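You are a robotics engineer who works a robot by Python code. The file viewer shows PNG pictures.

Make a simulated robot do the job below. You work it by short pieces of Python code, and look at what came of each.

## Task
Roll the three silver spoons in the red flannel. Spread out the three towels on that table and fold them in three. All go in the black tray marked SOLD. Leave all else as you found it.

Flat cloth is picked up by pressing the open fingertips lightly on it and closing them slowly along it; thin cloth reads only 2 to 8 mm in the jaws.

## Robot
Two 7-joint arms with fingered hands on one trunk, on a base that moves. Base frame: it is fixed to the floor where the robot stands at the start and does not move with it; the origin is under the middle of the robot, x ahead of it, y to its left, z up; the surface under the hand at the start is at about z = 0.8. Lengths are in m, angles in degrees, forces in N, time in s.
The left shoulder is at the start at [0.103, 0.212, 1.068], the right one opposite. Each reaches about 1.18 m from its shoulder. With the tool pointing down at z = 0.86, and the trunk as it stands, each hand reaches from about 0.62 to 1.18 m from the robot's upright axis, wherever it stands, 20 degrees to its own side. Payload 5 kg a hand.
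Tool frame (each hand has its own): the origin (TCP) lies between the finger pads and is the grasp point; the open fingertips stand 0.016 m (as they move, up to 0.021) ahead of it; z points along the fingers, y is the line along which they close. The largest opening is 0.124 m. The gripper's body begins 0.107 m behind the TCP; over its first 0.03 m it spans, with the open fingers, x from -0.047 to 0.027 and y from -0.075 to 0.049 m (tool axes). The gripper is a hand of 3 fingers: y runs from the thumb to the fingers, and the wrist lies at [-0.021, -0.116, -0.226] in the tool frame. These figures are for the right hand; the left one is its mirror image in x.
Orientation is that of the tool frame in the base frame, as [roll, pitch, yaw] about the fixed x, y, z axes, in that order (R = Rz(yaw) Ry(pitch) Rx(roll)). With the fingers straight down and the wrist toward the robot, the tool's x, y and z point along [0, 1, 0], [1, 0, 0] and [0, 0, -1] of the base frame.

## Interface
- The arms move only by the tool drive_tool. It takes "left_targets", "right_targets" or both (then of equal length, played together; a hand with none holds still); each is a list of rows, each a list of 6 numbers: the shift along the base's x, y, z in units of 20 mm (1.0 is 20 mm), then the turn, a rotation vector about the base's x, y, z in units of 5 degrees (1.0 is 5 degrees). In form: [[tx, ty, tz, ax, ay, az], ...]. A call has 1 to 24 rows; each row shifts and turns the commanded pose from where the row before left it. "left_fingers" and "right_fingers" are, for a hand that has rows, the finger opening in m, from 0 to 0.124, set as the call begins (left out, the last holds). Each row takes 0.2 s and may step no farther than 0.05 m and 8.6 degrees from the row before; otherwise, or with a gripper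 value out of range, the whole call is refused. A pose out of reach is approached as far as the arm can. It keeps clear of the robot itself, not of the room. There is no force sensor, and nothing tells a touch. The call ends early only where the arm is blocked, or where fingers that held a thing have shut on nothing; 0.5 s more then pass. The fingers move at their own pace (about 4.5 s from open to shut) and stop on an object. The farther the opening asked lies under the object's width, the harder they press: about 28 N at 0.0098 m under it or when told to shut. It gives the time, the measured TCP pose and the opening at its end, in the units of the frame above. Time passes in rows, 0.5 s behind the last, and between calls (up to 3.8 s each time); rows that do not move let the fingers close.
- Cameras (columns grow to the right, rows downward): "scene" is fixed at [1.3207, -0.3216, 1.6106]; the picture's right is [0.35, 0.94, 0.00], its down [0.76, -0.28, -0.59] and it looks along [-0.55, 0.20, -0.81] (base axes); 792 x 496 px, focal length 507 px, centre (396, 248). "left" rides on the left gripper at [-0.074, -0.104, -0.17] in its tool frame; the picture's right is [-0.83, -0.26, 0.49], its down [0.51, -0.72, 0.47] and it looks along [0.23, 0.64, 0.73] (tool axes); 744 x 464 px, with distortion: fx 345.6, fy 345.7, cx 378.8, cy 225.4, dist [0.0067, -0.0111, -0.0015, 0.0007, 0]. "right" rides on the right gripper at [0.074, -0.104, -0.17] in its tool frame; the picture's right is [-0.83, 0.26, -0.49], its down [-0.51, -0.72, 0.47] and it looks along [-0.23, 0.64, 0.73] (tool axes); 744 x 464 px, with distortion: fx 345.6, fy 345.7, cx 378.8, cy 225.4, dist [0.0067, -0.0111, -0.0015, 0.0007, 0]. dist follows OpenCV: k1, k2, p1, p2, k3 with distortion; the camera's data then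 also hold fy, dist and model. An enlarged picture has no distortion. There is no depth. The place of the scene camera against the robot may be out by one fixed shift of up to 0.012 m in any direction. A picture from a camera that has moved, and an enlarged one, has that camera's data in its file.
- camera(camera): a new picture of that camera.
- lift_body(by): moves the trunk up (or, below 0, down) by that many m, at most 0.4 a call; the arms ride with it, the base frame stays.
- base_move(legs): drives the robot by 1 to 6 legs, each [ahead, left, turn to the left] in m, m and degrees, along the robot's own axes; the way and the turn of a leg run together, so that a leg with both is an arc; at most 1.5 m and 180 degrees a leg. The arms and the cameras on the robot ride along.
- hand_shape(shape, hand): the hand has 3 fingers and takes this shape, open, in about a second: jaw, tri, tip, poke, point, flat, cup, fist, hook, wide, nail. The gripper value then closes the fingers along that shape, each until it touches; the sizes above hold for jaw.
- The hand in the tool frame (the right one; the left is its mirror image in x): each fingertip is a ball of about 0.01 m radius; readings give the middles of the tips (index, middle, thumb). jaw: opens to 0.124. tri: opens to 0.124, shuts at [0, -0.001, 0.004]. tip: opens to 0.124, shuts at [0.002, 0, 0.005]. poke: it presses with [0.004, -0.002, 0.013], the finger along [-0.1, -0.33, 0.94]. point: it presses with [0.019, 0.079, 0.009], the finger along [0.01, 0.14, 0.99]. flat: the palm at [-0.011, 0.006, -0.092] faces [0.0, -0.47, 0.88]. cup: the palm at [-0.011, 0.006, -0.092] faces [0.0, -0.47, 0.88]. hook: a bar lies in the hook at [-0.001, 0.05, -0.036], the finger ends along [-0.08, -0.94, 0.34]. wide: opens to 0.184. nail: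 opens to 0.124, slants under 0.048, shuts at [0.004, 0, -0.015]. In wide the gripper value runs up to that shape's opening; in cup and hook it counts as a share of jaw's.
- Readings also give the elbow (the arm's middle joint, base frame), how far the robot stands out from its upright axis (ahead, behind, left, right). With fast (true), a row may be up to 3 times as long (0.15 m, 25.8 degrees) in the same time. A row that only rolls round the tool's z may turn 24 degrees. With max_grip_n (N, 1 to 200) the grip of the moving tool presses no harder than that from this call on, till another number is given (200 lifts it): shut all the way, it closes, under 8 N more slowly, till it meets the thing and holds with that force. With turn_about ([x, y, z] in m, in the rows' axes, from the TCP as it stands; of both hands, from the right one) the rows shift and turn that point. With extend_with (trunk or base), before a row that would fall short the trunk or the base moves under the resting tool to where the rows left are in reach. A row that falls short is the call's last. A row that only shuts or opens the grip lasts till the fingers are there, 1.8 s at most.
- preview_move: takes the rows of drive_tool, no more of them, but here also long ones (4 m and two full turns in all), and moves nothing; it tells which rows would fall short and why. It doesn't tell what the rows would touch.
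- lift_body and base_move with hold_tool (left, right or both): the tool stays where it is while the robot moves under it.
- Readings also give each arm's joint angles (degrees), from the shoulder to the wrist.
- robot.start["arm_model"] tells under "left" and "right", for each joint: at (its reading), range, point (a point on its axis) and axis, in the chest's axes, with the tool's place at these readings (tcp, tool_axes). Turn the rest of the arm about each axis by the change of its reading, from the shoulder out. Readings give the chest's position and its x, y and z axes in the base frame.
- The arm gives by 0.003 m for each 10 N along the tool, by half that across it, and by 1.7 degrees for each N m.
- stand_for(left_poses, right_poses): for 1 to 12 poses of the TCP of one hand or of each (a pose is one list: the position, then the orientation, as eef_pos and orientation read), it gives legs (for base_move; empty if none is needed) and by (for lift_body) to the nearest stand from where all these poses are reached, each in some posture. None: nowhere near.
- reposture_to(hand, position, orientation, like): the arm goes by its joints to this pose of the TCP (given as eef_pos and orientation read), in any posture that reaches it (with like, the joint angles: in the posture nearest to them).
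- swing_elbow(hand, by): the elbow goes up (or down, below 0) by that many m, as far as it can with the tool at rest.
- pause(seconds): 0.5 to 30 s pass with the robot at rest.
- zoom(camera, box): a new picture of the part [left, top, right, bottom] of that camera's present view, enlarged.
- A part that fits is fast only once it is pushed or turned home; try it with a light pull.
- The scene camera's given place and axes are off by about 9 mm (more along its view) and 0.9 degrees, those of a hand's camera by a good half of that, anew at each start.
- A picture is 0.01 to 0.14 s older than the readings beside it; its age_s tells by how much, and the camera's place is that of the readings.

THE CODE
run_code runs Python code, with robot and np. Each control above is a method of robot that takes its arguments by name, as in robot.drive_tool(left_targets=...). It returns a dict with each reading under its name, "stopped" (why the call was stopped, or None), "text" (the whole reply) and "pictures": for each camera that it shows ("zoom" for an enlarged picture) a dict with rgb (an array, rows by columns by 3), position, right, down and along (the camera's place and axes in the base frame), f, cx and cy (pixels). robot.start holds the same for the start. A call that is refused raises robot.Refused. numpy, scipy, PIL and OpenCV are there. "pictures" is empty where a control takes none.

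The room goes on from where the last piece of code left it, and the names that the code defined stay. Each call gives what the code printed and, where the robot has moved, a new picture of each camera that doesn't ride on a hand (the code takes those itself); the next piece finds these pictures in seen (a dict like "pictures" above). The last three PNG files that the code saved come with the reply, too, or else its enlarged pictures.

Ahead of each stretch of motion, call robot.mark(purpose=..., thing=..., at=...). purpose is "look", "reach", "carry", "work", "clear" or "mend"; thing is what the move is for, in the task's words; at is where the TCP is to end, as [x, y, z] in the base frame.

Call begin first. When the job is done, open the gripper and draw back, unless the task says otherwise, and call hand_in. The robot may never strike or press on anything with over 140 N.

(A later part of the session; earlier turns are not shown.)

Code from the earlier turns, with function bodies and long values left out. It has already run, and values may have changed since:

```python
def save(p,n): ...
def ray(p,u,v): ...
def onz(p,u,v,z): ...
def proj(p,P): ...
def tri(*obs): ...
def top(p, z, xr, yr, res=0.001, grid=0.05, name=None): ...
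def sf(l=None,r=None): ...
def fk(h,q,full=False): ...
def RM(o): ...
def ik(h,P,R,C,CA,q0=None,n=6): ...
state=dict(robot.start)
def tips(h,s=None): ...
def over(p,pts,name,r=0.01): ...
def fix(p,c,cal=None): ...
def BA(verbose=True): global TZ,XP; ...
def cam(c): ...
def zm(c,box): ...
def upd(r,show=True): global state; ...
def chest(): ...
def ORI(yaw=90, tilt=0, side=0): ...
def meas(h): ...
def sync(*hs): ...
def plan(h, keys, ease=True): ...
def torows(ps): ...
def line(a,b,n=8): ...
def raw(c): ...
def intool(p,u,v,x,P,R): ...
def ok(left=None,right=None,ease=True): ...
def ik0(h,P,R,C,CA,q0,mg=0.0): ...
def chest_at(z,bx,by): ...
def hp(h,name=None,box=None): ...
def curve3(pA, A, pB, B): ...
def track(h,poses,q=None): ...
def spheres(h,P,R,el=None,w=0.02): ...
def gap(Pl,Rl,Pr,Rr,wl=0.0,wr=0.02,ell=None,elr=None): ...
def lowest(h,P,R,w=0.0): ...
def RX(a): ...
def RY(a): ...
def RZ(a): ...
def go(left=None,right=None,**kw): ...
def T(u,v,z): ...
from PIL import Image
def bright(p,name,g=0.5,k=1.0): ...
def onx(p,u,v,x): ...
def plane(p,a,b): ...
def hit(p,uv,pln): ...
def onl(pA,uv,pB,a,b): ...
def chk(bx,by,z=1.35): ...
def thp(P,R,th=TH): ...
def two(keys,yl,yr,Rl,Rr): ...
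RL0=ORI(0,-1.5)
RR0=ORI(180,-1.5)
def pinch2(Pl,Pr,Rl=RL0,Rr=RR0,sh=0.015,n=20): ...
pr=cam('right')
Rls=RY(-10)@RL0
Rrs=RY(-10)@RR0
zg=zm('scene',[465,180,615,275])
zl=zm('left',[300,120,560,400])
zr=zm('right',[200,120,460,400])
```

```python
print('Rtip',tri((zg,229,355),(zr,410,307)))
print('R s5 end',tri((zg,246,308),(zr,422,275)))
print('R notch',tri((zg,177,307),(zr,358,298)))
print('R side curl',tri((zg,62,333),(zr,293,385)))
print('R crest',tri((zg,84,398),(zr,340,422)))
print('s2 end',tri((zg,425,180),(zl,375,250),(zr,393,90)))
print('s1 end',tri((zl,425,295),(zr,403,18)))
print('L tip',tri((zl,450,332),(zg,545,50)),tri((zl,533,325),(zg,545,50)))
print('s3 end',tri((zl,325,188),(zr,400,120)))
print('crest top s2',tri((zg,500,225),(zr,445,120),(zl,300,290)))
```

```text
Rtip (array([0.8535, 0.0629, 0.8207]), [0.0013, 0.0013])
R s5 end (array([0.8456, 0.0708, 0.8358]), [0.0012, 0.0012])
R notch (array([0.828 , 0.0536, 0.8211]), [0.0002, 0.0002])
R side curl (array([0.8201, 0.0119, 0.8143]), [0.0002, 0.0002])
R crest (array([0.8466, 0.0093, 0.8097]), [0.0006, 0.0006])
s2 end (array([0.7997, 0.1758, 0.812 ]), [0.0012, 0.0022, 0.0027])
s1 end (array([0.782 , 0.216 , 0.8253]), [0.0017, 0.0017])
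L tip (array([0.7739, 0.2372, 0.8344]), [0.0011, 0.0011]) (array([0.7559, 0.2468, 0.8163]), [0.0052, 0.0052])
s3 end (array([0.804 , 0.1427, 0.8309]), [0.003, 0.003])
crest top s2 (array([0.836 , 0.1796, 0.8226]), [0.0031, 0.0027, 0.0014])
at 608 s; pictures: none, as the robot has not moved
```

```python
Rls=RY(-22)@RL0; Rrs=RY(-15)@RR0
Lk=[(3,[0.832,0.212,0.85],Rls),(6,[0.814,0.211,0.828],Rls),(8,[0.795,0.212,0.8255],Rls),(16,[0.705,0.226,0.8255],Rls),(19,[0.675,0.23,0.84],Rls)]
Rk=[(3,[0.878,0.047,0.852],Rrs),(5,[0.868,0.047,0.839],Rrs),(8,[0.83,0.044,0.837],Rrs),(10,[0.80,0.04,0.830],Rrs),(17,[0.705,0.022,0.829],Rrs),(19,[0.675,0.022,0.842],Rrs)]
go(left=Lk,right=Rk)
zg=zm('scene',[420,110,660,290]); save(zg,'a.png'); top(zg,0.808,(0.54,0.94),(-0.04,0.36),0.0006,0.02,'c.png'); pr=cam('right');save(pr,'b.png')
```

```text
t 612.0 stopped None
  left [0.674, 0.2293, 0.8409] [178.4, -22.1, 0.0] w 0.0387 q [57, 72, -76, 121, 78, -29, -58] el [0.33, 0.66, 1.21]
  right [0.6743, 0.0204, 0.842] [178.5, 14.8, 179.8] w 0.0403 q [60, 43, -76, 119, 54, -48, -24] el [0.47, -0.51, 1.09]
   err left [-1.  -0.7  0.9] [-0.1 -0.1 -0. ] tips [[0.668, 0.1995, 0.8343], [0.6907, 0.1985, 0.8431], [0.6757, 0.2596, 0.8365]]
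   err right [-0.7 -1.6  0. ] [ 0.   0.2 -0.2] tips [[0.6667, 0.0504, 0.8361], [0.6917, 0.0501, 0.8427], [0.6756, -0.0112, 0.8382]]
at 612 s; pictures: scene, a.png, c.png, b.png
```

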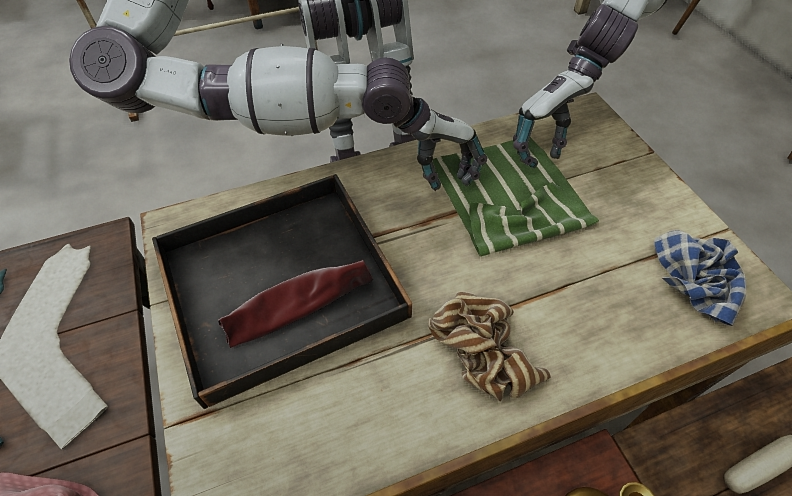

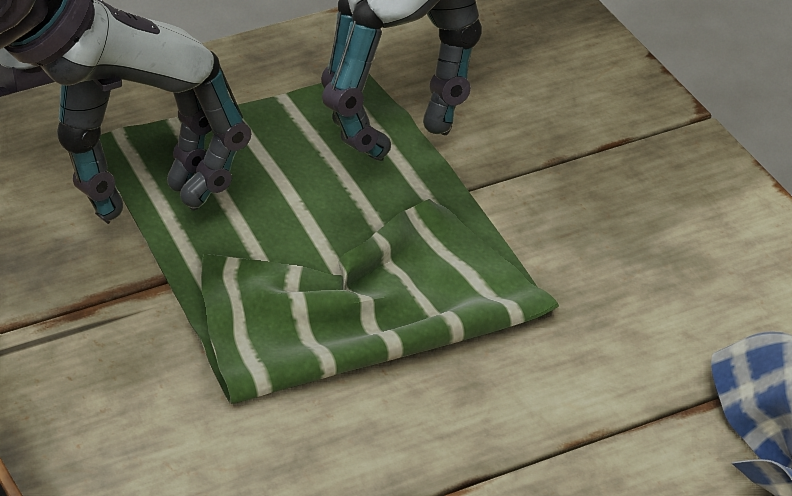

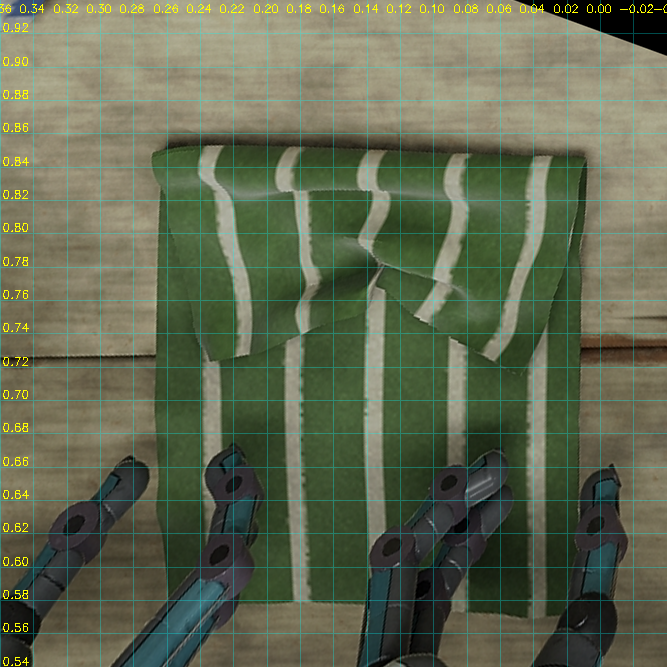

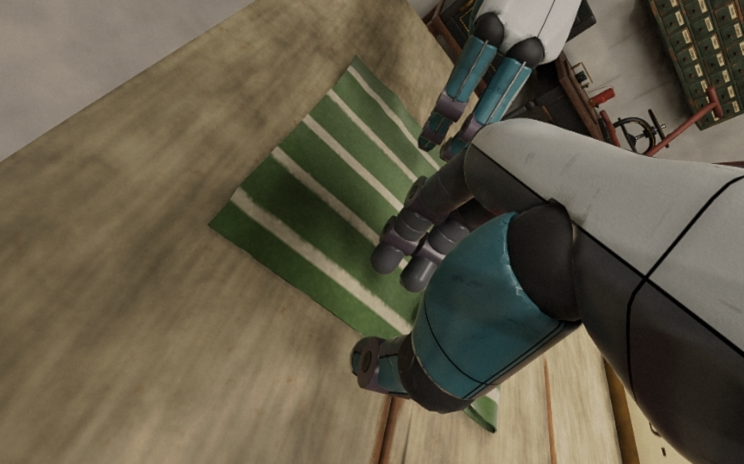

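```python
IXL=np.array(state['left_fingertips'][0]); IXR=np.array(state['right_fingertips'][0])
Ra=RY(-18)@ORI(0,6); Rb=RY(-18)@ORI(180,6)
robot.mark(purpose='work',thing='green towel: smooth the flap corners outward',at=[0.73,0.14,0.82])
Lk=[(4,thp([0.731,0.222,0.832],Ra,IXL),Ra),(7,thp([0.736,0.222,0.8115],Ra,IXL),Ra),(8,None,None),(14,thp([0.730,0.253,0.8115],Ra,IXL),Ra),(15,None,None),(18,thp([0.72,0.255,0.84],Ra,IXL),Ra)]
Rk=[(4,thp([0.728,0.057,0.836],Rb,IXR),Rb),(7,thp([0.733,0.057,0.815],Rb,IXR),Rb),(8,None,None),(14,thp([0.726,0.023,0.815],Rb,IXR),Rb),(15,None,None),(18,thp([0.716,0.022,0.843],Rb,IXR),Rb)]
go(left=Lk[:5],right=Rk[:5])
zg=zm('scene',[420,110,660,290]); save(zg,'a.png'); top(zg,0.808,(0.54,0.94),(-0.04,0.36),0.0006,0.02,'c.png'); pr=cam('right');save(pr,'b.png')
```

```text
t 615.4 stopped None
  left [0.7348, 0.2814, 0.8225] [-174.2, -18.2, -0.1] w 0.0403 q [62, 68, -76, 111, 82, -39, -60] el [0.37, 0.64, 1.2]
  right [0.7315, -0.0075, 0.8261] [-174.1, 17.9, 179.7] w 0.0407 q [63, 41, -77, 113, 52, -52, -25] el [0.49, -0.5, 1.1]
   err left [-0.4 -0.6  1.1] [-0.2 -0.2 -0.2] tips [[0.729, 0.2524, 0.8125], [0.7528, 0.2513, 0.8198], [0.735, 0.312, 0.8217]]
   err right [-0.6 -1.2  1.1] [ 0.1  0.1 -0.3] tips [[0.7267, 0.0207, 0.8158], [0.75, 0.0215, 0.8241], [0.7317, -0.0394, 0.8263]]
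at 615 s; pictures: scene, a.png, c.png, b.png
```

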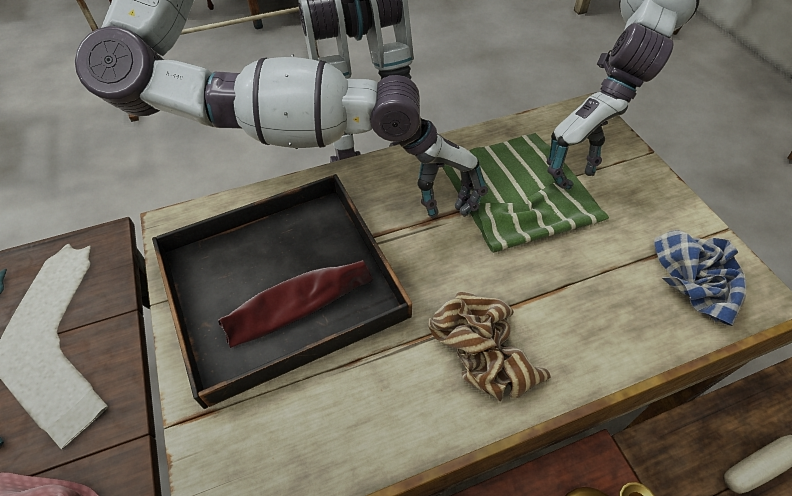

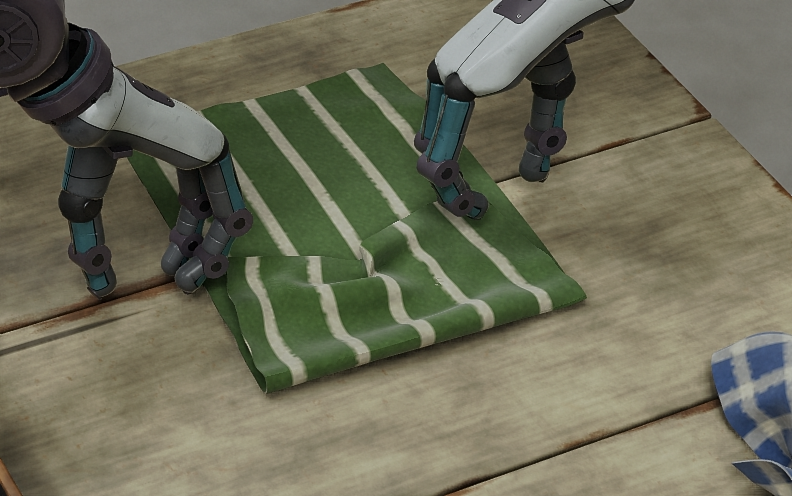

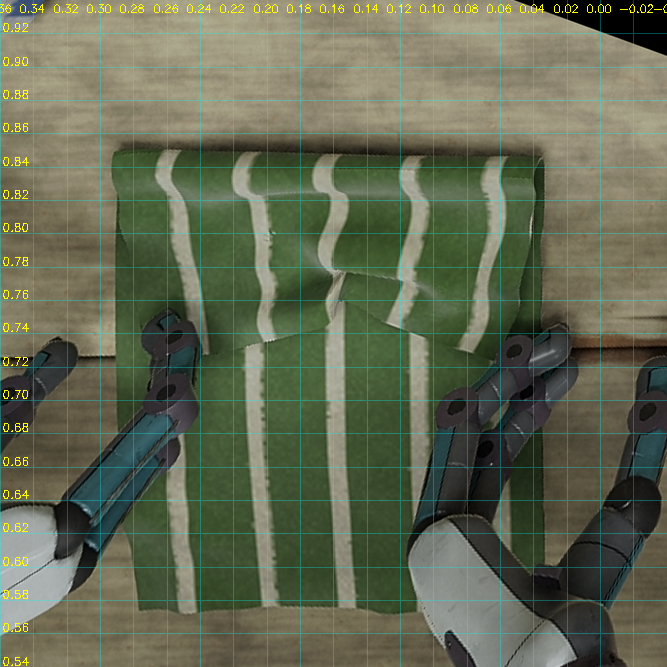

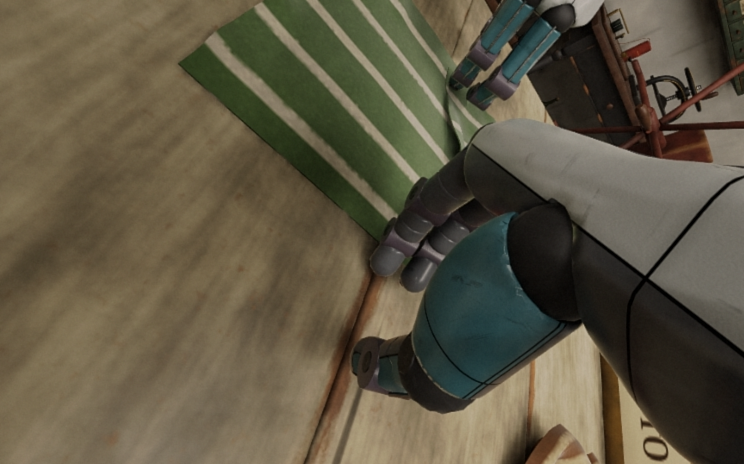

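```python
print(state.get('base_pose'),[k for k in state.keys()])
for x,tl in ((0.605,0),(0.70,20),(0.80,45),(0.80,30),(0.83,0)):
    for dy in (0,15,30):
        Rl=ORI(90-dy,tl); Rr=ORI(90+dy,tl)
        print('--',x,tl,dy,gap([x,0.262,0.82],Rl,[x,0.052,0.82],Rr,0.04,0.04))
        track('left',[([x,0.262,0.82],Rl)]); track('right',[([x,0.052,0.82],Rr)])
```

```text
None ['stopped', 'text', 'time_s', 'left_eef_pos', 'left_orientation', 'left_grip_width', 'left_shape', 'left_fingertips', 'left_joint angles', 'left_elbow', 'right_eef_pos', 'right_orientation', 'right_grip_width', 'right_shape', 'right_fingertips', 'right_joint angles', 'right_elbow', 'trunk travel left (down, up)', 'robot x, y, heading', 'stands out', 'chest position', 'chest axes', 'pictures', 'arm_model', 'cut short', "left joints allow a turn about the tool's z of", "right joints allow a turn about the tool's z of", 'stopped in row 6 (right hand)', 'right hand out of reach, approached as far as the arm can']
-- 0.605 0 0 0.006
left [0.605 0.262 0.82 ] 0.0 [ 20  67 -46 135  10 -65  70] [0.25 0.64 1.13]
right [0.605 0.052 0.82 ] 0.0 [ 19  16 -50 127 -16 -94  49] [ 0.26 -0.31  0.88]
-- 0.605 0 15 0.076
left [0.605 0.262 0.82 ] 0.0 [ 23  71 -49 133  17 -52  57] [0.25 0.66 1.17]
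right [0.605 0.052 0.82 ] 0.0 [ 28  25 -57 128  -2 -87  48] [ 0.32 -0.38  0.91]
-- 0.605 0 30 0.104
left [0.605 0.262 0.82 ] 0.0 [ 30  75 -55 131  27 -41  40] [0.26 0.67 1.2 ]
right [0.605 0.052 0.82 ] 0.0 [ 33  30 -60 128   9 -78  39] [ 0.35 -0.42  0.94]
-- 0.7 20 0 0.006
left [0.7   0.262 0.82 ] 0.0 [ 53  60 -64 117  45 -73  56] [0.38 0.61 1.14]
right [0.7   0.052 0.82 ] 0.0 [ 49  21 -60 109  26 -98  63] [ 0.47 -0.35  0.98]
-- 0.7 20 15 0.037
left [0.7   0.262 0.82 ] 0.0 [ 55  60 -65 116  50 -69  40] [0.38 0.62 1.15]
right [0.7   0.052 0.82 ] 0.0 [ 53  24 -64 109  32 -92  52] [ 0.49 -0.37  1.  ]
-- 0.7 20 30 0.076
left [0.7   0.262 0.82 ] 0.0 [ 58  61 -69 114  55 -65  24] [0.39 0.62 1.16]
right [0.7   0.052 0.82 ] 0.0 [ 57  26 -68 108  38 -86  40] [ 0.51 -0.39  1.02]
-- 0.8 45 0 0.006
left [0.8   0.262 0.82 ] 0.0 [ 76  45 -81  83  76 -83  38] [0.53 0.53 1.18]
right [0.8   0.052 0.82 ] 0.0 [ 70  16 -70  75  62 -94  54] [ 0.59 -0.31  1.09]
-- 0.8 45 15 -0.016
left [0.8   0.262 0.82 ] 0.0 [ 77  43 -82  83  75 -84  25] [0.54 0.52 1.18]
right [0.8   0.052 0.82 ] 0.0 [ 72  14 -72  73  62 -94  40] [ 0.6  -0.29  1.09]
-- 0.8 45 30 -0.026
left [0.8   0.262 0.82 ] 0.0 [ 78  42 -83  84  73 -84  13] [0.54 0.51 1.18]
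right [0.8   0.052 0.82 ] 0.0 [ 73  12 -75  72  62 -94  26] [ 0.61 -0.28  1.1 ]
-- 0.8 30 0 0.006
left [0.8   0.262 0.82 ] 0.0 [ 68  50 -72  96  61 -76  45] [0.48 0.56 1.15]
right [0.8   0.052 0.82 ] 0.0 [ 63  19 -65  88  45 -92  58] [ 0.56 -0.33  1.05]
-- 0.8 30 15 0.016
left [0.8   0.262 0.82 ] 0.0 [ 70  50 -74  95  63 -74  30] [0.48 0.56 1.16]
right [0.8   0.052 0.82 ] 0.0 [ 66  19 -69  87  49 -89  45] [ 0.57 -0.33  1.07]
-- 0.8 30 30 0.036
left [0.8   0.262 0.82 ] 0.0 [ 72  49 -76  94  66 -73  15] [0.49 0.55 1.17]
right [0.8   0.052 0.82 ] 0.0 [ 69  19 -72  86  52 -86  31] [ 0.58 -0.33  1.08]
-- 0.83 0 0 0.006
left [0.83  0.262 0.82 ] 0.0 [ 42  50 -46 108  26 -64  49] [0.37 0.56 1.06]
right [0.83  0.052 0.82 ] 0.0 [ 47  18 -55 101   6 -84  56] [ 0.47 -0.33  0.96]
-- 0.83 0 15 0.076
left [0.83  0.262 0.82 ] 0.0 [ 45  54 -51 106  37 -54  34] [0.38 0.59 1.09]
right [0.83  0.052 0.82 ] 0.0 [ 49  22 -56 102  16 -75  44] [ 0.47 -0.36  0.98]
-- 0.83 0 30 0.104
left [0.83  0.262 0.82 ] 0.0 [ 52  57 -58 103  52 -46  15] [0.39 0.6  1.13]
right [0.83  0.052 0.82 ] 0.0 [ 52  25 -59 101  27 -66  31] [ 0.49 -0.39  1.  ]
at 615 s; pictures: none, as the robot has not moved
```

```python
RLa=ORI(75,-1.5); RRa=ORI(105,-1.5)
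for x,a in ((0.62,0),(0.70,25),(0.78,45)):
    track('left',[([x,0.258,0.83],RY(a)@RLa)]); track('right',[([x,0.05,0.83],RY(a)@RRa)]); print(gap([x,0.258,0.83],RY(a)@RLa,[x,0.05,0.83],RY(a)@RRa,0.04,0.04))
robot.mark(purpose='reach',thing='green towel near corners',at=[0.61,0.155,0.85])
go(left=[(3,[0.725,0.283,0.85],Ra),(14,[0.612,0.26,0.855],RLa)],right=[(3,[0.725,-0.005,0.853],Rb),(14,[0.608,0.05,0.858],RRa)])
pl=cam('left');pr=cam('right'); save(pl,'a.png'); save(pr,'b.png'); zg=zm('scene',[420,110,660,290]); top(zg,0.804,(0.54,0.94),(-0.04,0.36),0.0006,0.02,'c.png');
```

```text
left [0.62  0.258 0.83 ] 0.0 [ 22  70 -45 133  17 -53  55] [0.25 0.65 1.16]
right [0.62 0.05 0.83] 0.0 [ 27  24 -55 128  -2 -86  45] [ 0.32 -0.38  0.91]
0.077
left [0.7   0.258 0.83 ] 0.0 [ 59  62 -68 113  59 -65  38] [0.39 0.62 1.17]
right [0.7  0.05 0.83] 0.0 [ 55  27 -64 109  40 -88  53] [ 0.5  -0.39  1.01]
0.077
left [0.78  0.258 0.83 ] 0.0 [ 76  49 -81  87  84 -76  25] [0.5  0.55 1.18]
right [0.78 0.05 0.83] 0.0 [ 69  21 -70  82  68 -87  43] [ 0.58 -0.35  1.09]
0.077
t 619.1 stopped None
  left [0.6117, 0.2593, 0.856] [178.2, -0.1, 75.0] w 0.0394 q [36, 75, -61, 136, 16, -52, 63] el [0.28, 0.67, 1.21]
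  right [0.6073, 0.0487, 0.8583] [178.3, 0.1, 105.0] w 0.0414 q [36, 28, -63, 131, 1, -90, 54] el [0.37, -0.41, 0.94]
   err left [-0.3 -0.7  1. ] [ 0.  -0.3 -0. ] tips [[0.6382, 0.2433, 0.8522], [0.6457, 0.2671, 0.8519], [0.5824, 0.267, 0.8511]]
   err right [-0.7 -1.3  0.3] [-0.  -0.2  0. ] tips [[0.635, 0.0649, 0.854], [0.6405, 0.0401, 0.8547], [0.5769, 0.0401, 0.8542]]
at 619 s; pictures: scene, a.png, b.png, c.png
```

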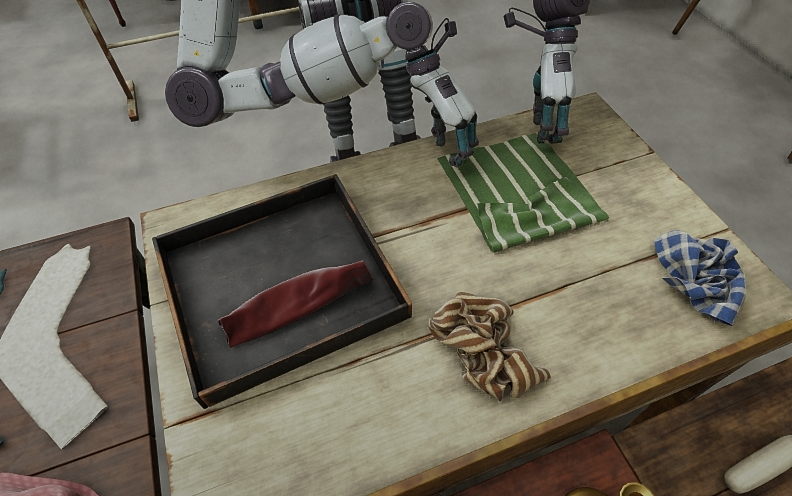

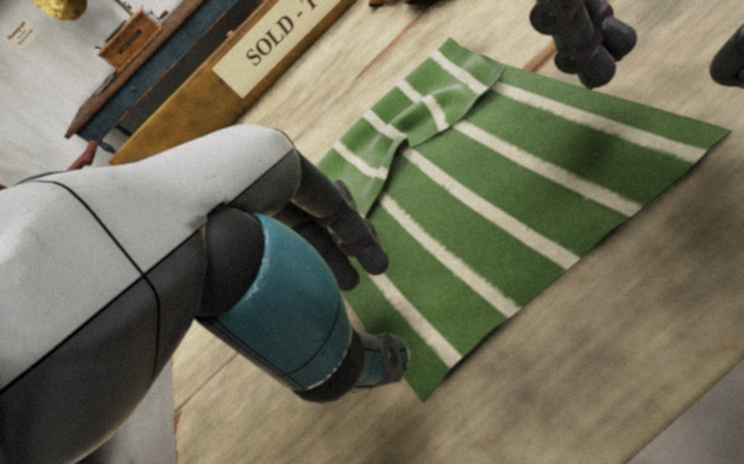

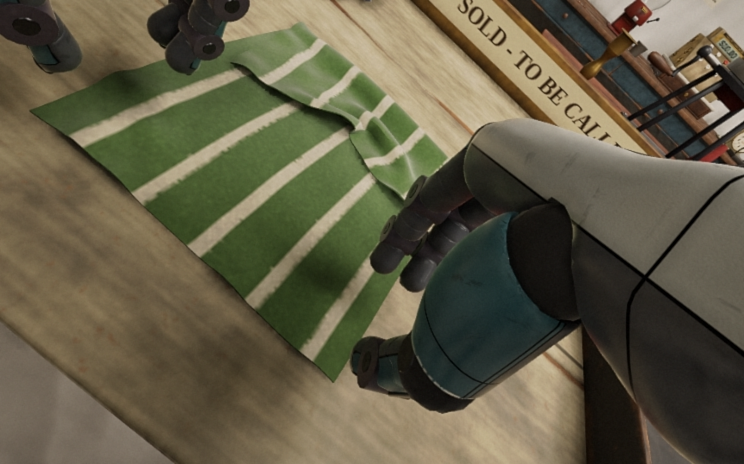

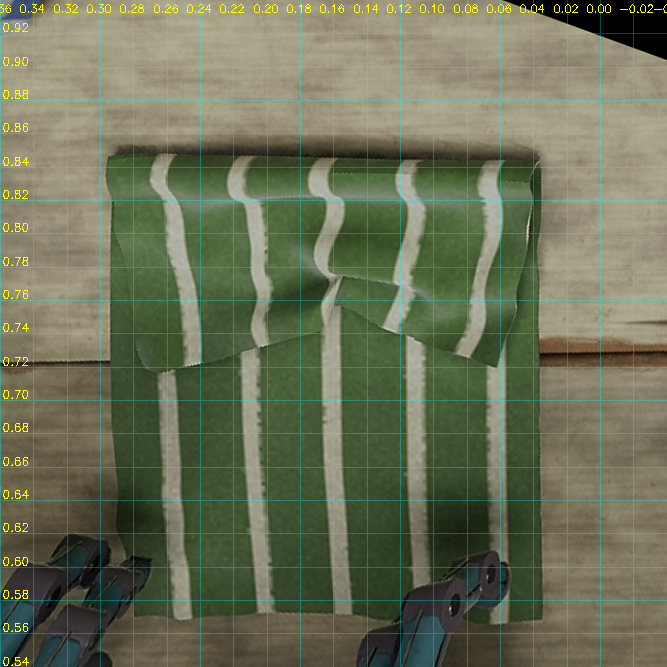

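```python
print('L',onz(pl,424,402,0.804),onz(pl,424,402,0.807),tri((pl,424,402),(pr,29,110)),'side',onz(pl,355,315,0.804))
print('R',onz(pr,334,382,0.806),tri((pr,334,382),(pl,732,131)),'side',onz(pr,392,290,0.806))
```

```text
L [0.56966161 0.27823428 0.804     ] [0.56856558 0.27735892 0.807     ] (array([0.5692, 0.2767, 0.8096]), [0.0015, 0.0015]) side [0.65415416 0.29043965 0.804     ]
R [0.57182458 0.03640543 0.806     ] (array([0.5717, 0.036 , 0.8043]), [0.0007, 0.0007]) side [0.65625289 0.03635016 0.806     ]
at 619 s; pictures: none, as the robot has not moved
```

```python
Pl=[0.605,0.2605,0.8148]; Pr=[0.608,0.054,0.818]
go(left=[(3,[0.605,0.2605,0.826],RLa),(5,Pl,RLa),(6,None,None)],right=[(3,[0.608,0.054,0.829],RRa),(5,Pr,RRa),(6,None,None)])
z3=zm('right',[250,220,480,440]); bright(z3,'b.png',0.7); z2=zm('left',[280,220,510,440]); bright(z2,'a.png',0.7)
```

```text
t 620.5 stopped None
  left [0.6046, 0.2599, 0.8172] [178.5, -0.1, 74.9] w 0.0396 q [33, 73, -62, 133, 12, -50, 64] el [0.27, 0.66, 1.19]
  right [0.6074, 0.0529, 0.8195] [178.4, 0.1, 105.1] w 0.0414 q [34, 28, -64, 128, -1, -86, 55] el [0.36, -0.41, 0.94]
   err left [-0.4 -0.6  2.4] [ 0.1 -0.  -0.1] tips [[0.631, 0.2439, 0.8133], [0.6386, 0.2676, 0.8129], [0.5753, 0.2677, 0.8125]]
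   err right [-0.6 -1.1  1.5] [-0.1 -0.1  0.1] tips [[0.6351, 0.0692, 0.8151], [0.6406, 0.0443, 0.8159], [0.5773, 0.0454, 0.8157]]
at 621 s; pictures: scene, b.png, a.png
```

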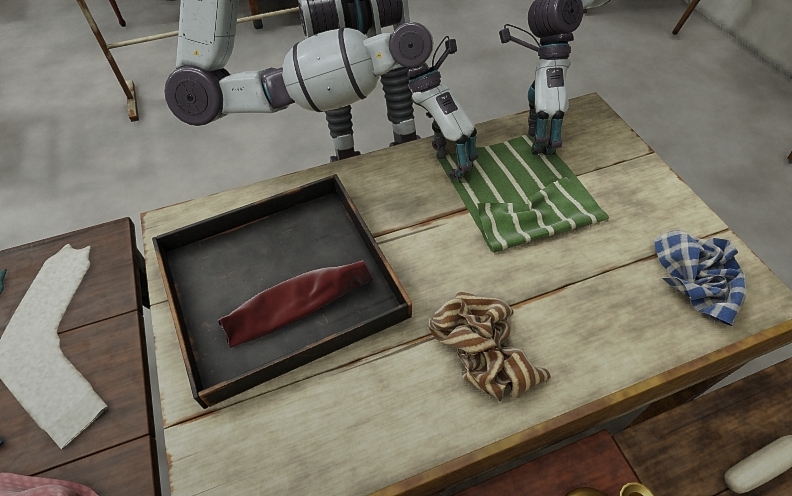

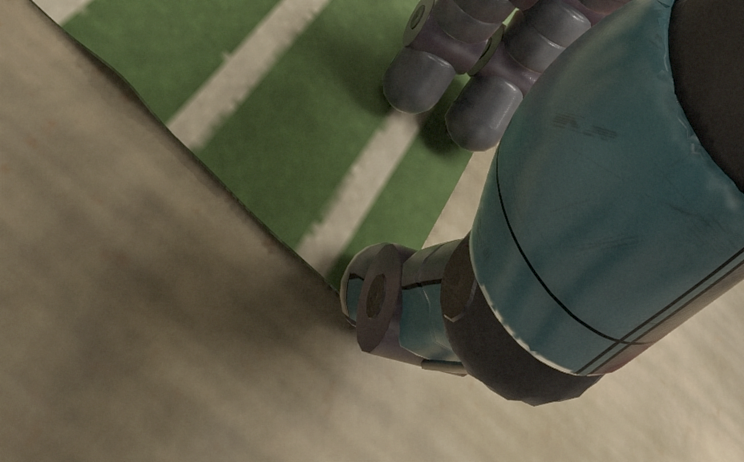

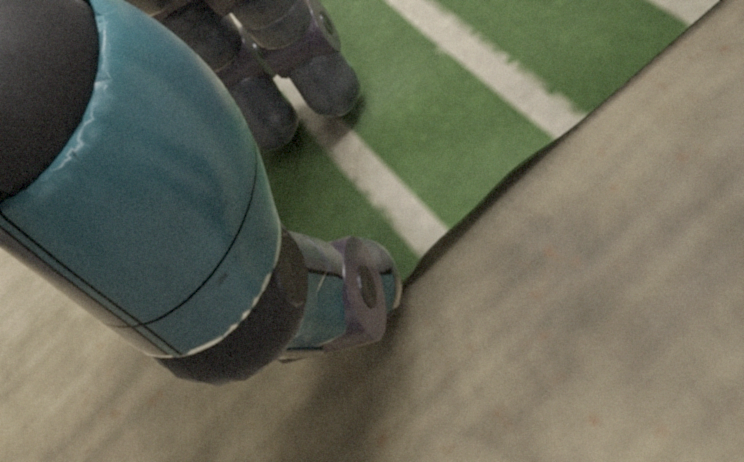

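```python
pinch2(Pl,Pr,RLa,RRa,0.017)
robot.mark(purpose='work',thing='green towel: fold the near third over',at=[0.77,0.16,0.84])
go(left=[(5,[0.655,0.259,0.855],RY(12)@RLa)],right=[(5,[0.657,0.059,0.858],RY(12)@RRa)])
pl=cam('left');pr=cam('right'); save(pl,'a.png'); save(pr,'b.png'); save(zm('scene',[420,90,660,270]),'c.png')
```

```text
t 623.0 stopped None
  left [0.6207, 0.2551, 0.8174] [178.3, -0.1, 74.9] w 0.0 q [37, 72, -64, 132, 13, -51, 63] el [0.28, 0.66, 1.19]
  right [0.6233, 0.0577, 0.8201] [178.3, 0.1, 105.0] w 0.0 q [35, 28, -64, 126, 0, -85, 54] el [0.37, -0.4, 0.94]
   err left [-0.7 -1.   2.6] [ 0.  -0.2 -0.1] tips [[0.619, 0.246, 0.8132], [0.6291, 0.2689, 0.8124], [0.6112, 0.2585, 0.8128]]
   err right [-1.1 -0.7  2.1] [-0.  -0.2  0. ] tips [[0.6242, 0.0668, 0.814], [0.6311, 0.0443, 0.8154], [0.6161, 0.055, 0.8159]]
t 624.7 stopped None
  left [0.6548, 0.2587, 0.8558] [-170.1, 2.9, 75.1] w 0.0 q [48, 70, -63, 128, 41, -59, 49] el [0.32, 0.65, 1.19]
  right [0.6559, 0.0578, 0.8588] [-170.1, -3.1, 104.7] w 0.0 q [42, 24, -57, 122, 19, -94, 51] el [0.42, -0.38, 0.96]
   err left [-0.2 -0.3  0.8] [ 0.1 -0.2 -0.2] tips [[0.6508, 0.2507, 0.8529], [0.6655, 0.2722, 0.8478], [0.6526, 0.2646, 0.8544]]
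   err right [-1.1 -1.2  0.8] [ 0.1 -0.2  0. ] tips [[0.6578, 0.0677, 0.8526], [0.6648, 0.0445, 0.8521], [0.6504, 0.0535, 0.857]]
at 625 s; pictures: scene, a.png, b.png, c.png
```

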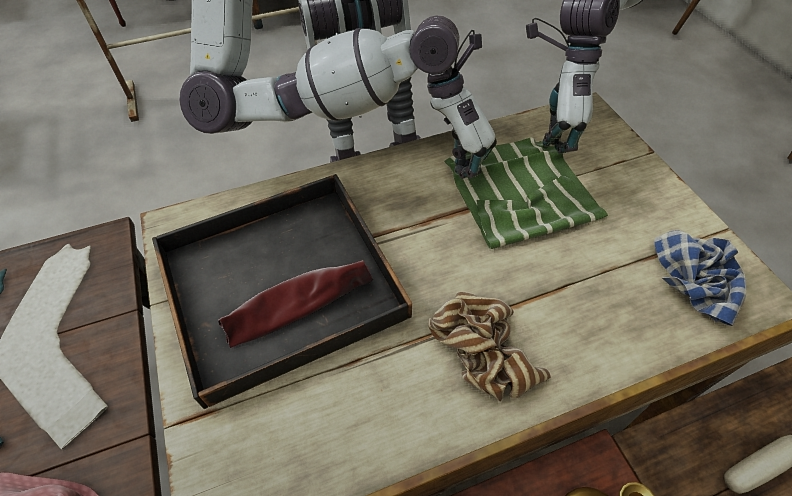

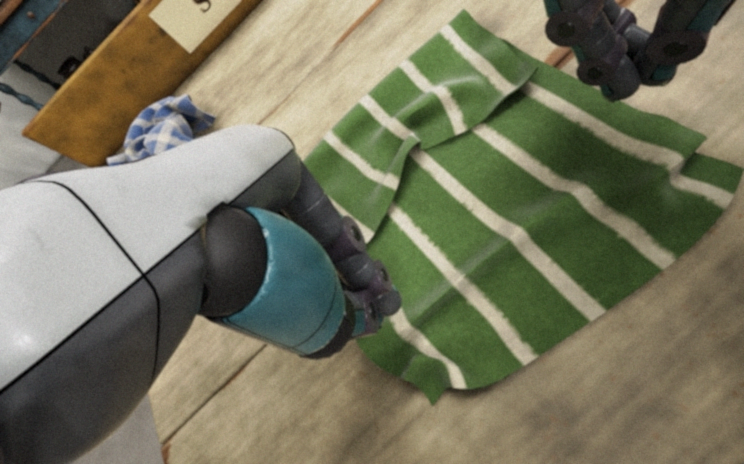

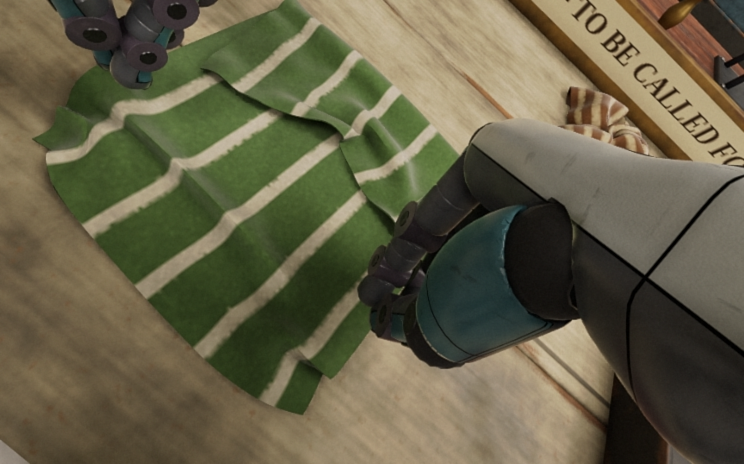

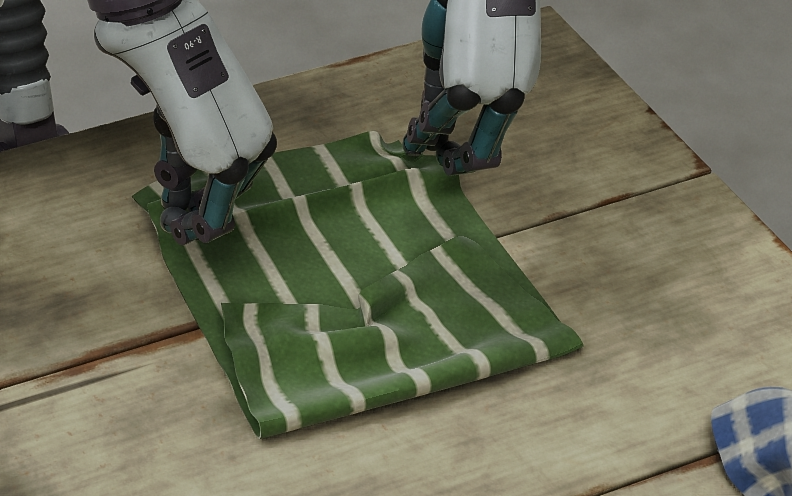

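```python
a=top(pl,0.806,(0.54,0.76),(0.0,0.33),0.0004,0.02); b=top(pr,0.808,(0.54,0.76),(0.0,0.33),0.0004,0.02)
Image.fromarray(np.vstack([a,b])).save('a.png')
bright(zm('left',[330,290,520,420]),'b.png',0.7); bright(zm('right',[210,280,420,430]),'c.png',0.7)
```

```text
at 626 s; pictures: a.png, b.png, c.png
```

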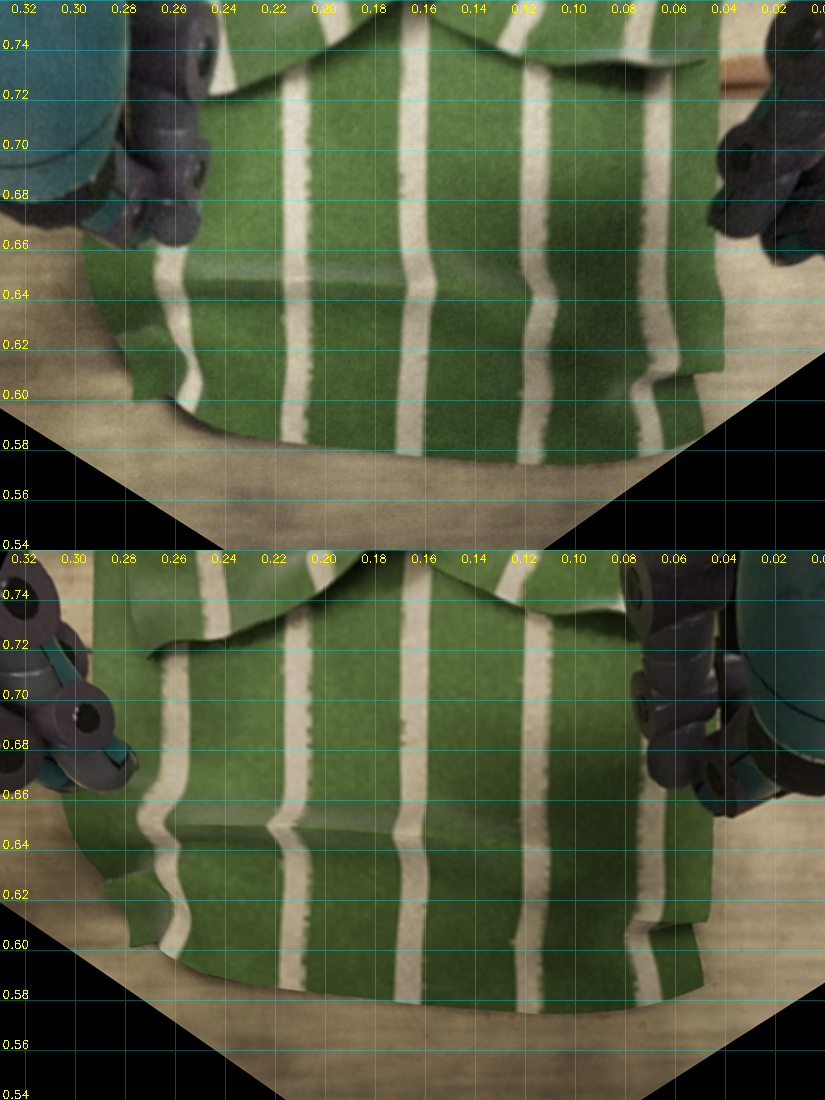

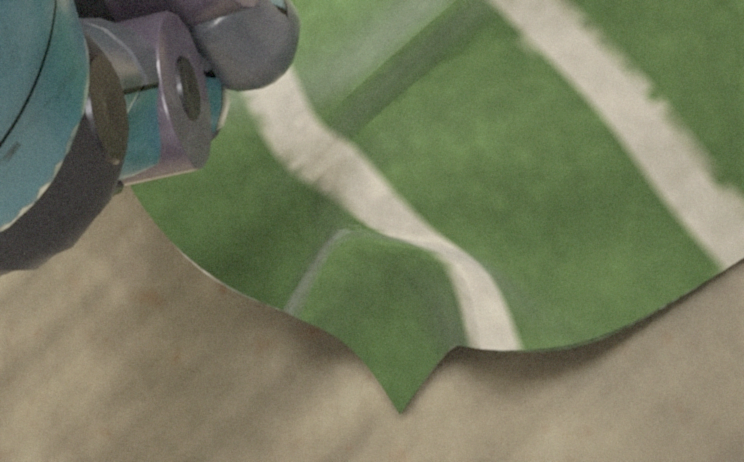

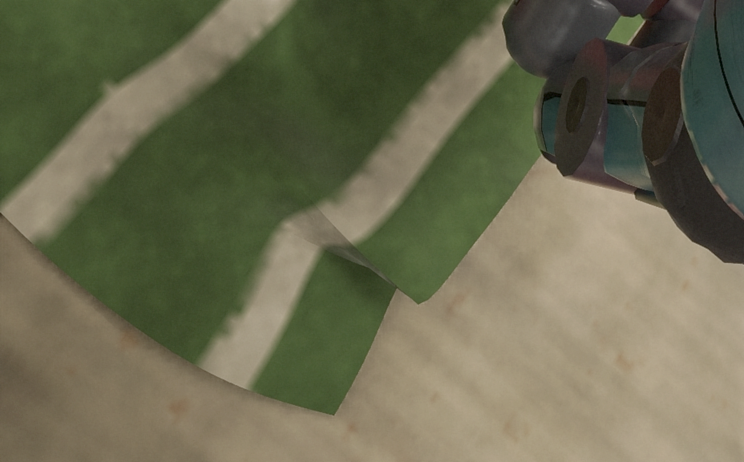

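```python
print(tri((pl,432,405),(pr,32,139)),tri((pr,304,415),(pl,743,170)),onz(pl,432,405,0.805),onz(pr,304,415,0.807))
THL=np.array([-0.0004,-0.0345,0.0035]); THR=np.array([0.0002,-0.034,0.003])
Rld=ORI(45,-14); Rrd=ORI(135,-14); RLd=ORI(45,-1.5); RRd=ORI(135,-1.5)
Lk=[(7,thp([0.609,0.270,0.835],Rld,THL),Rld),(10,thp([0.610,0.270,0.8105],Rld,THL),Rld),(11,None,None),(16,thp([0.579,0.276,0.8105],ORI(45,-9),THL),ORI(45,-9))]
Rk=[(7,thp([0.595,0.056,0.837],Rrd,THR),Rrd),(10,thp([0.595,0.056,0.8135],Rrd,THR),Rrd),(11,None,None),(16,thp([0.580,0.046,0.8135],ORI(135,-9),THR),ORI(135,-9))]
print(gap(Lk[1][1],Rld,Rk[1][1],Rrd,0.045,0.045),ok(Lk,Rk))
robot.mark(purpose='mend',thing='green towel near corners: draw out and pinch again',at=[0.60,0.16,0.82])
go(left=Lk,right=Rk,lf=0.045,rf=0.045)
pl=cam('left');pr=cam('right'); save(pl,'a.png'); save(pr,'b.png'); save(zm('scene',[420,90,660,270]),'c.png')
```

```text
(array([0.6001, 0.2759, 0.8105]), [0.0007, 0.0007]) (array([0.5863, 0.0458, 0.8009]), [0.0005, 0.0005]) [0.60005926 0.27729159 0.805     ] [0.58642935 0.0472871  0.807     ]
0.055 True
t 629.4 stopped None
  left [0.6033, 0.2515, 0.8223] [170.9, -0.3, 44.9] w 0.0447 q [38, 79, -68, 128, 30, -21, 28] el [0.27, 0.68, 1.23]
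  right [0.603, 0.0682, 0.8239] [171.1, -0.2, 135.1] w 0.0451 q [37, 37, -66, 128, 13, -60, 33] el [0.37, -0.47, 0.98]
   err left [ 0.3 -1.1  2.9] [ 0.1 -0.3 -0.1] tips [[0.6203, 0.2237, 0.8227], [0.6381, 0.239, 0.8223], [0.5801, 0.2736, 0.8128]]
   err right [-0.6 -1.1  2.1] [0.1 0.2 0.1] tips [[0.619, 0.0971, 0.8235], [0.6378, 0.0808, 0.8245], [0.5812, 0.0455, 0.815]]
at 629 s; pictures: scene, a.png, b.png, c.png
```

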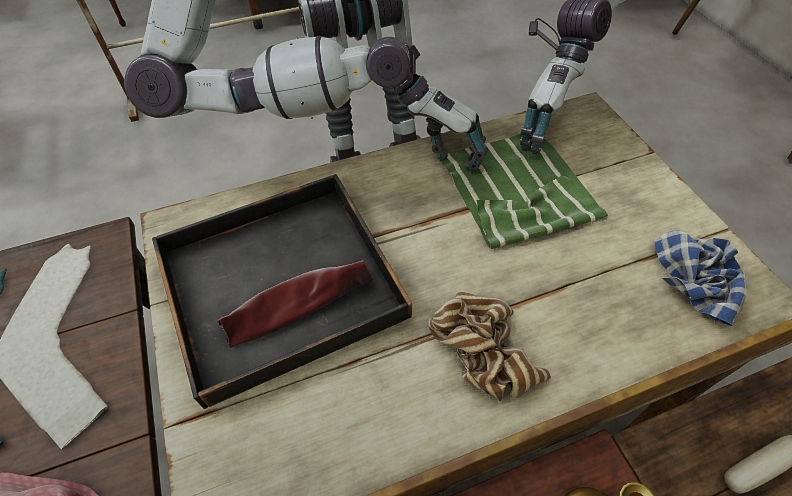

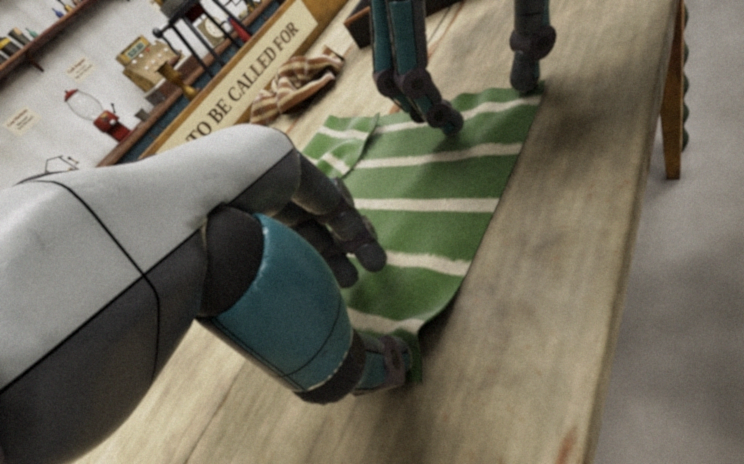

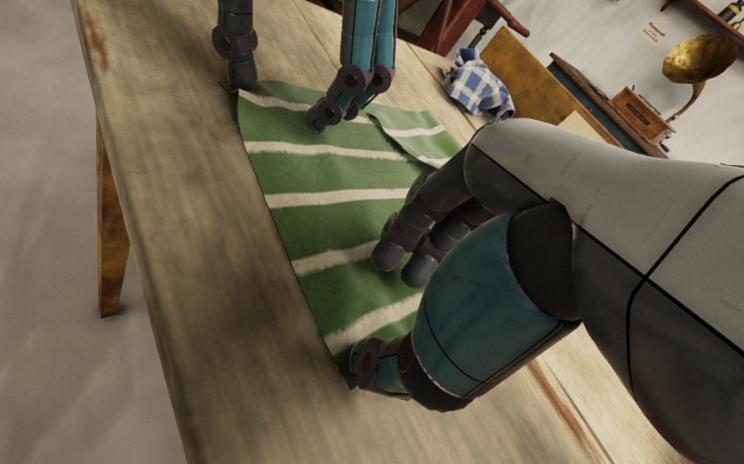

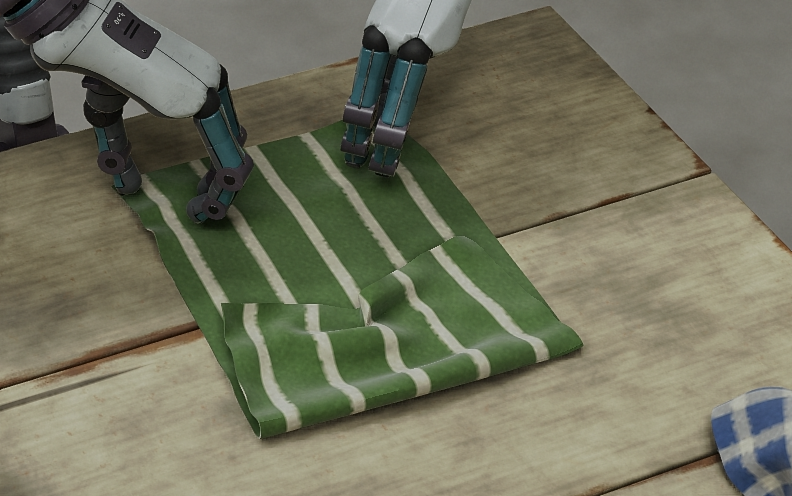

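```python
Pl=thp([0.579,0.276,0.81],RLd,THL); Pl[2]=0.8145; Pr=thp([0.580,0.046,0.81],RRd,THR); Pr[2]=0.8175
go(left=[(3,Pl,RLd)],right=[(3,Pr,RRd)])
def pinch2(Pl,Pr,Rl=RL0,Rr=RR0,sh=0.015,n=20,rows=8):
    yl=Rl[:,1]*[1,1,0]; yr=Rr[:,1]*[1,1,0]
    return go(left=[(rows,np.array(Pl)+sh*yl,Rl),(rows+2,None,None)],right=[(rows,np.array(Pr)+sh*yr,Rr),(rows+2,None,None)],lf=0.0,rf=0.0,max_grip_n=n)
pinch2(Pl,Pr,RLd,RRd,0.015,20,9)
bright(zm('left',[280,200,520,420]),'a.png',0.7); bright(zm('right',[230,200,470,420]),'b.png',0.7); save(zm('scene',[420,110,580,210]),'c.png')
```

```text
t 630.5 stopped None
  left [0.6034, 0.2504, 0.8172] [178.7, 0.0, 45.0] w 0.0475 q [44, 76, -70, 128, 40, -32, 21] el [0.29, 0.67, 1.22]
  right [0.6036, 0.0685, 0.8193] [178.7, -0.1, 135.1] w 0.0475 q [41, 34, -67, 126, 19, -68, 31] el [0.4, -0.45, 0.98]
   err left [-0.2 -1.6  2.7] [0.1 0.1 0. ] tips [[0.6203, 0.2228, 0.8133], [0.6367, 0.239, 0.8124], [0.5796, 0.2749, 0.8132]]
   err right [-0.5 -1.3  1.8] [-0.1  0.2  0.1] tips [[0.6193, 0.0972, 0.8147], [0.6383, 0.0809, 0.8155], [0.5778, 0.0441, 0.8141]]
t 633.3 stopped None
  left [0.6132, 0.2407, 0.8156] [178.5, -0.1, 45.0] w 0.0029 q [44, 74, -70, 127, 40, -33, 21] el [0.29, 0.67, 1.21]
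  right [0.6136, 0.079, 0.8196] [178.5, -0.1, 135.1] w 0.0 q [42, 33, -67, 124, 20, -68, 31] el [0.41, -0.44, 0.98]
   err left [-1.  -0.7  1.1] [ 0.1 -0.1  0. ] tips [[0.614, 0.2279, 0.8122], [0.6267, 0.2482, 0.8137], [0.6107, 0.2421, 0.8161]]
   err right [-1.1 -1.4  2.1] [0.1 0.1 0.1] tips [[0.6121, 0.0837, 0.8155], [0.6266, 0.0694, 0.8144], [0.6082, 0.07, 0.815]]
at 634 s; pictures: scene, a.png, b.png, c.png
```

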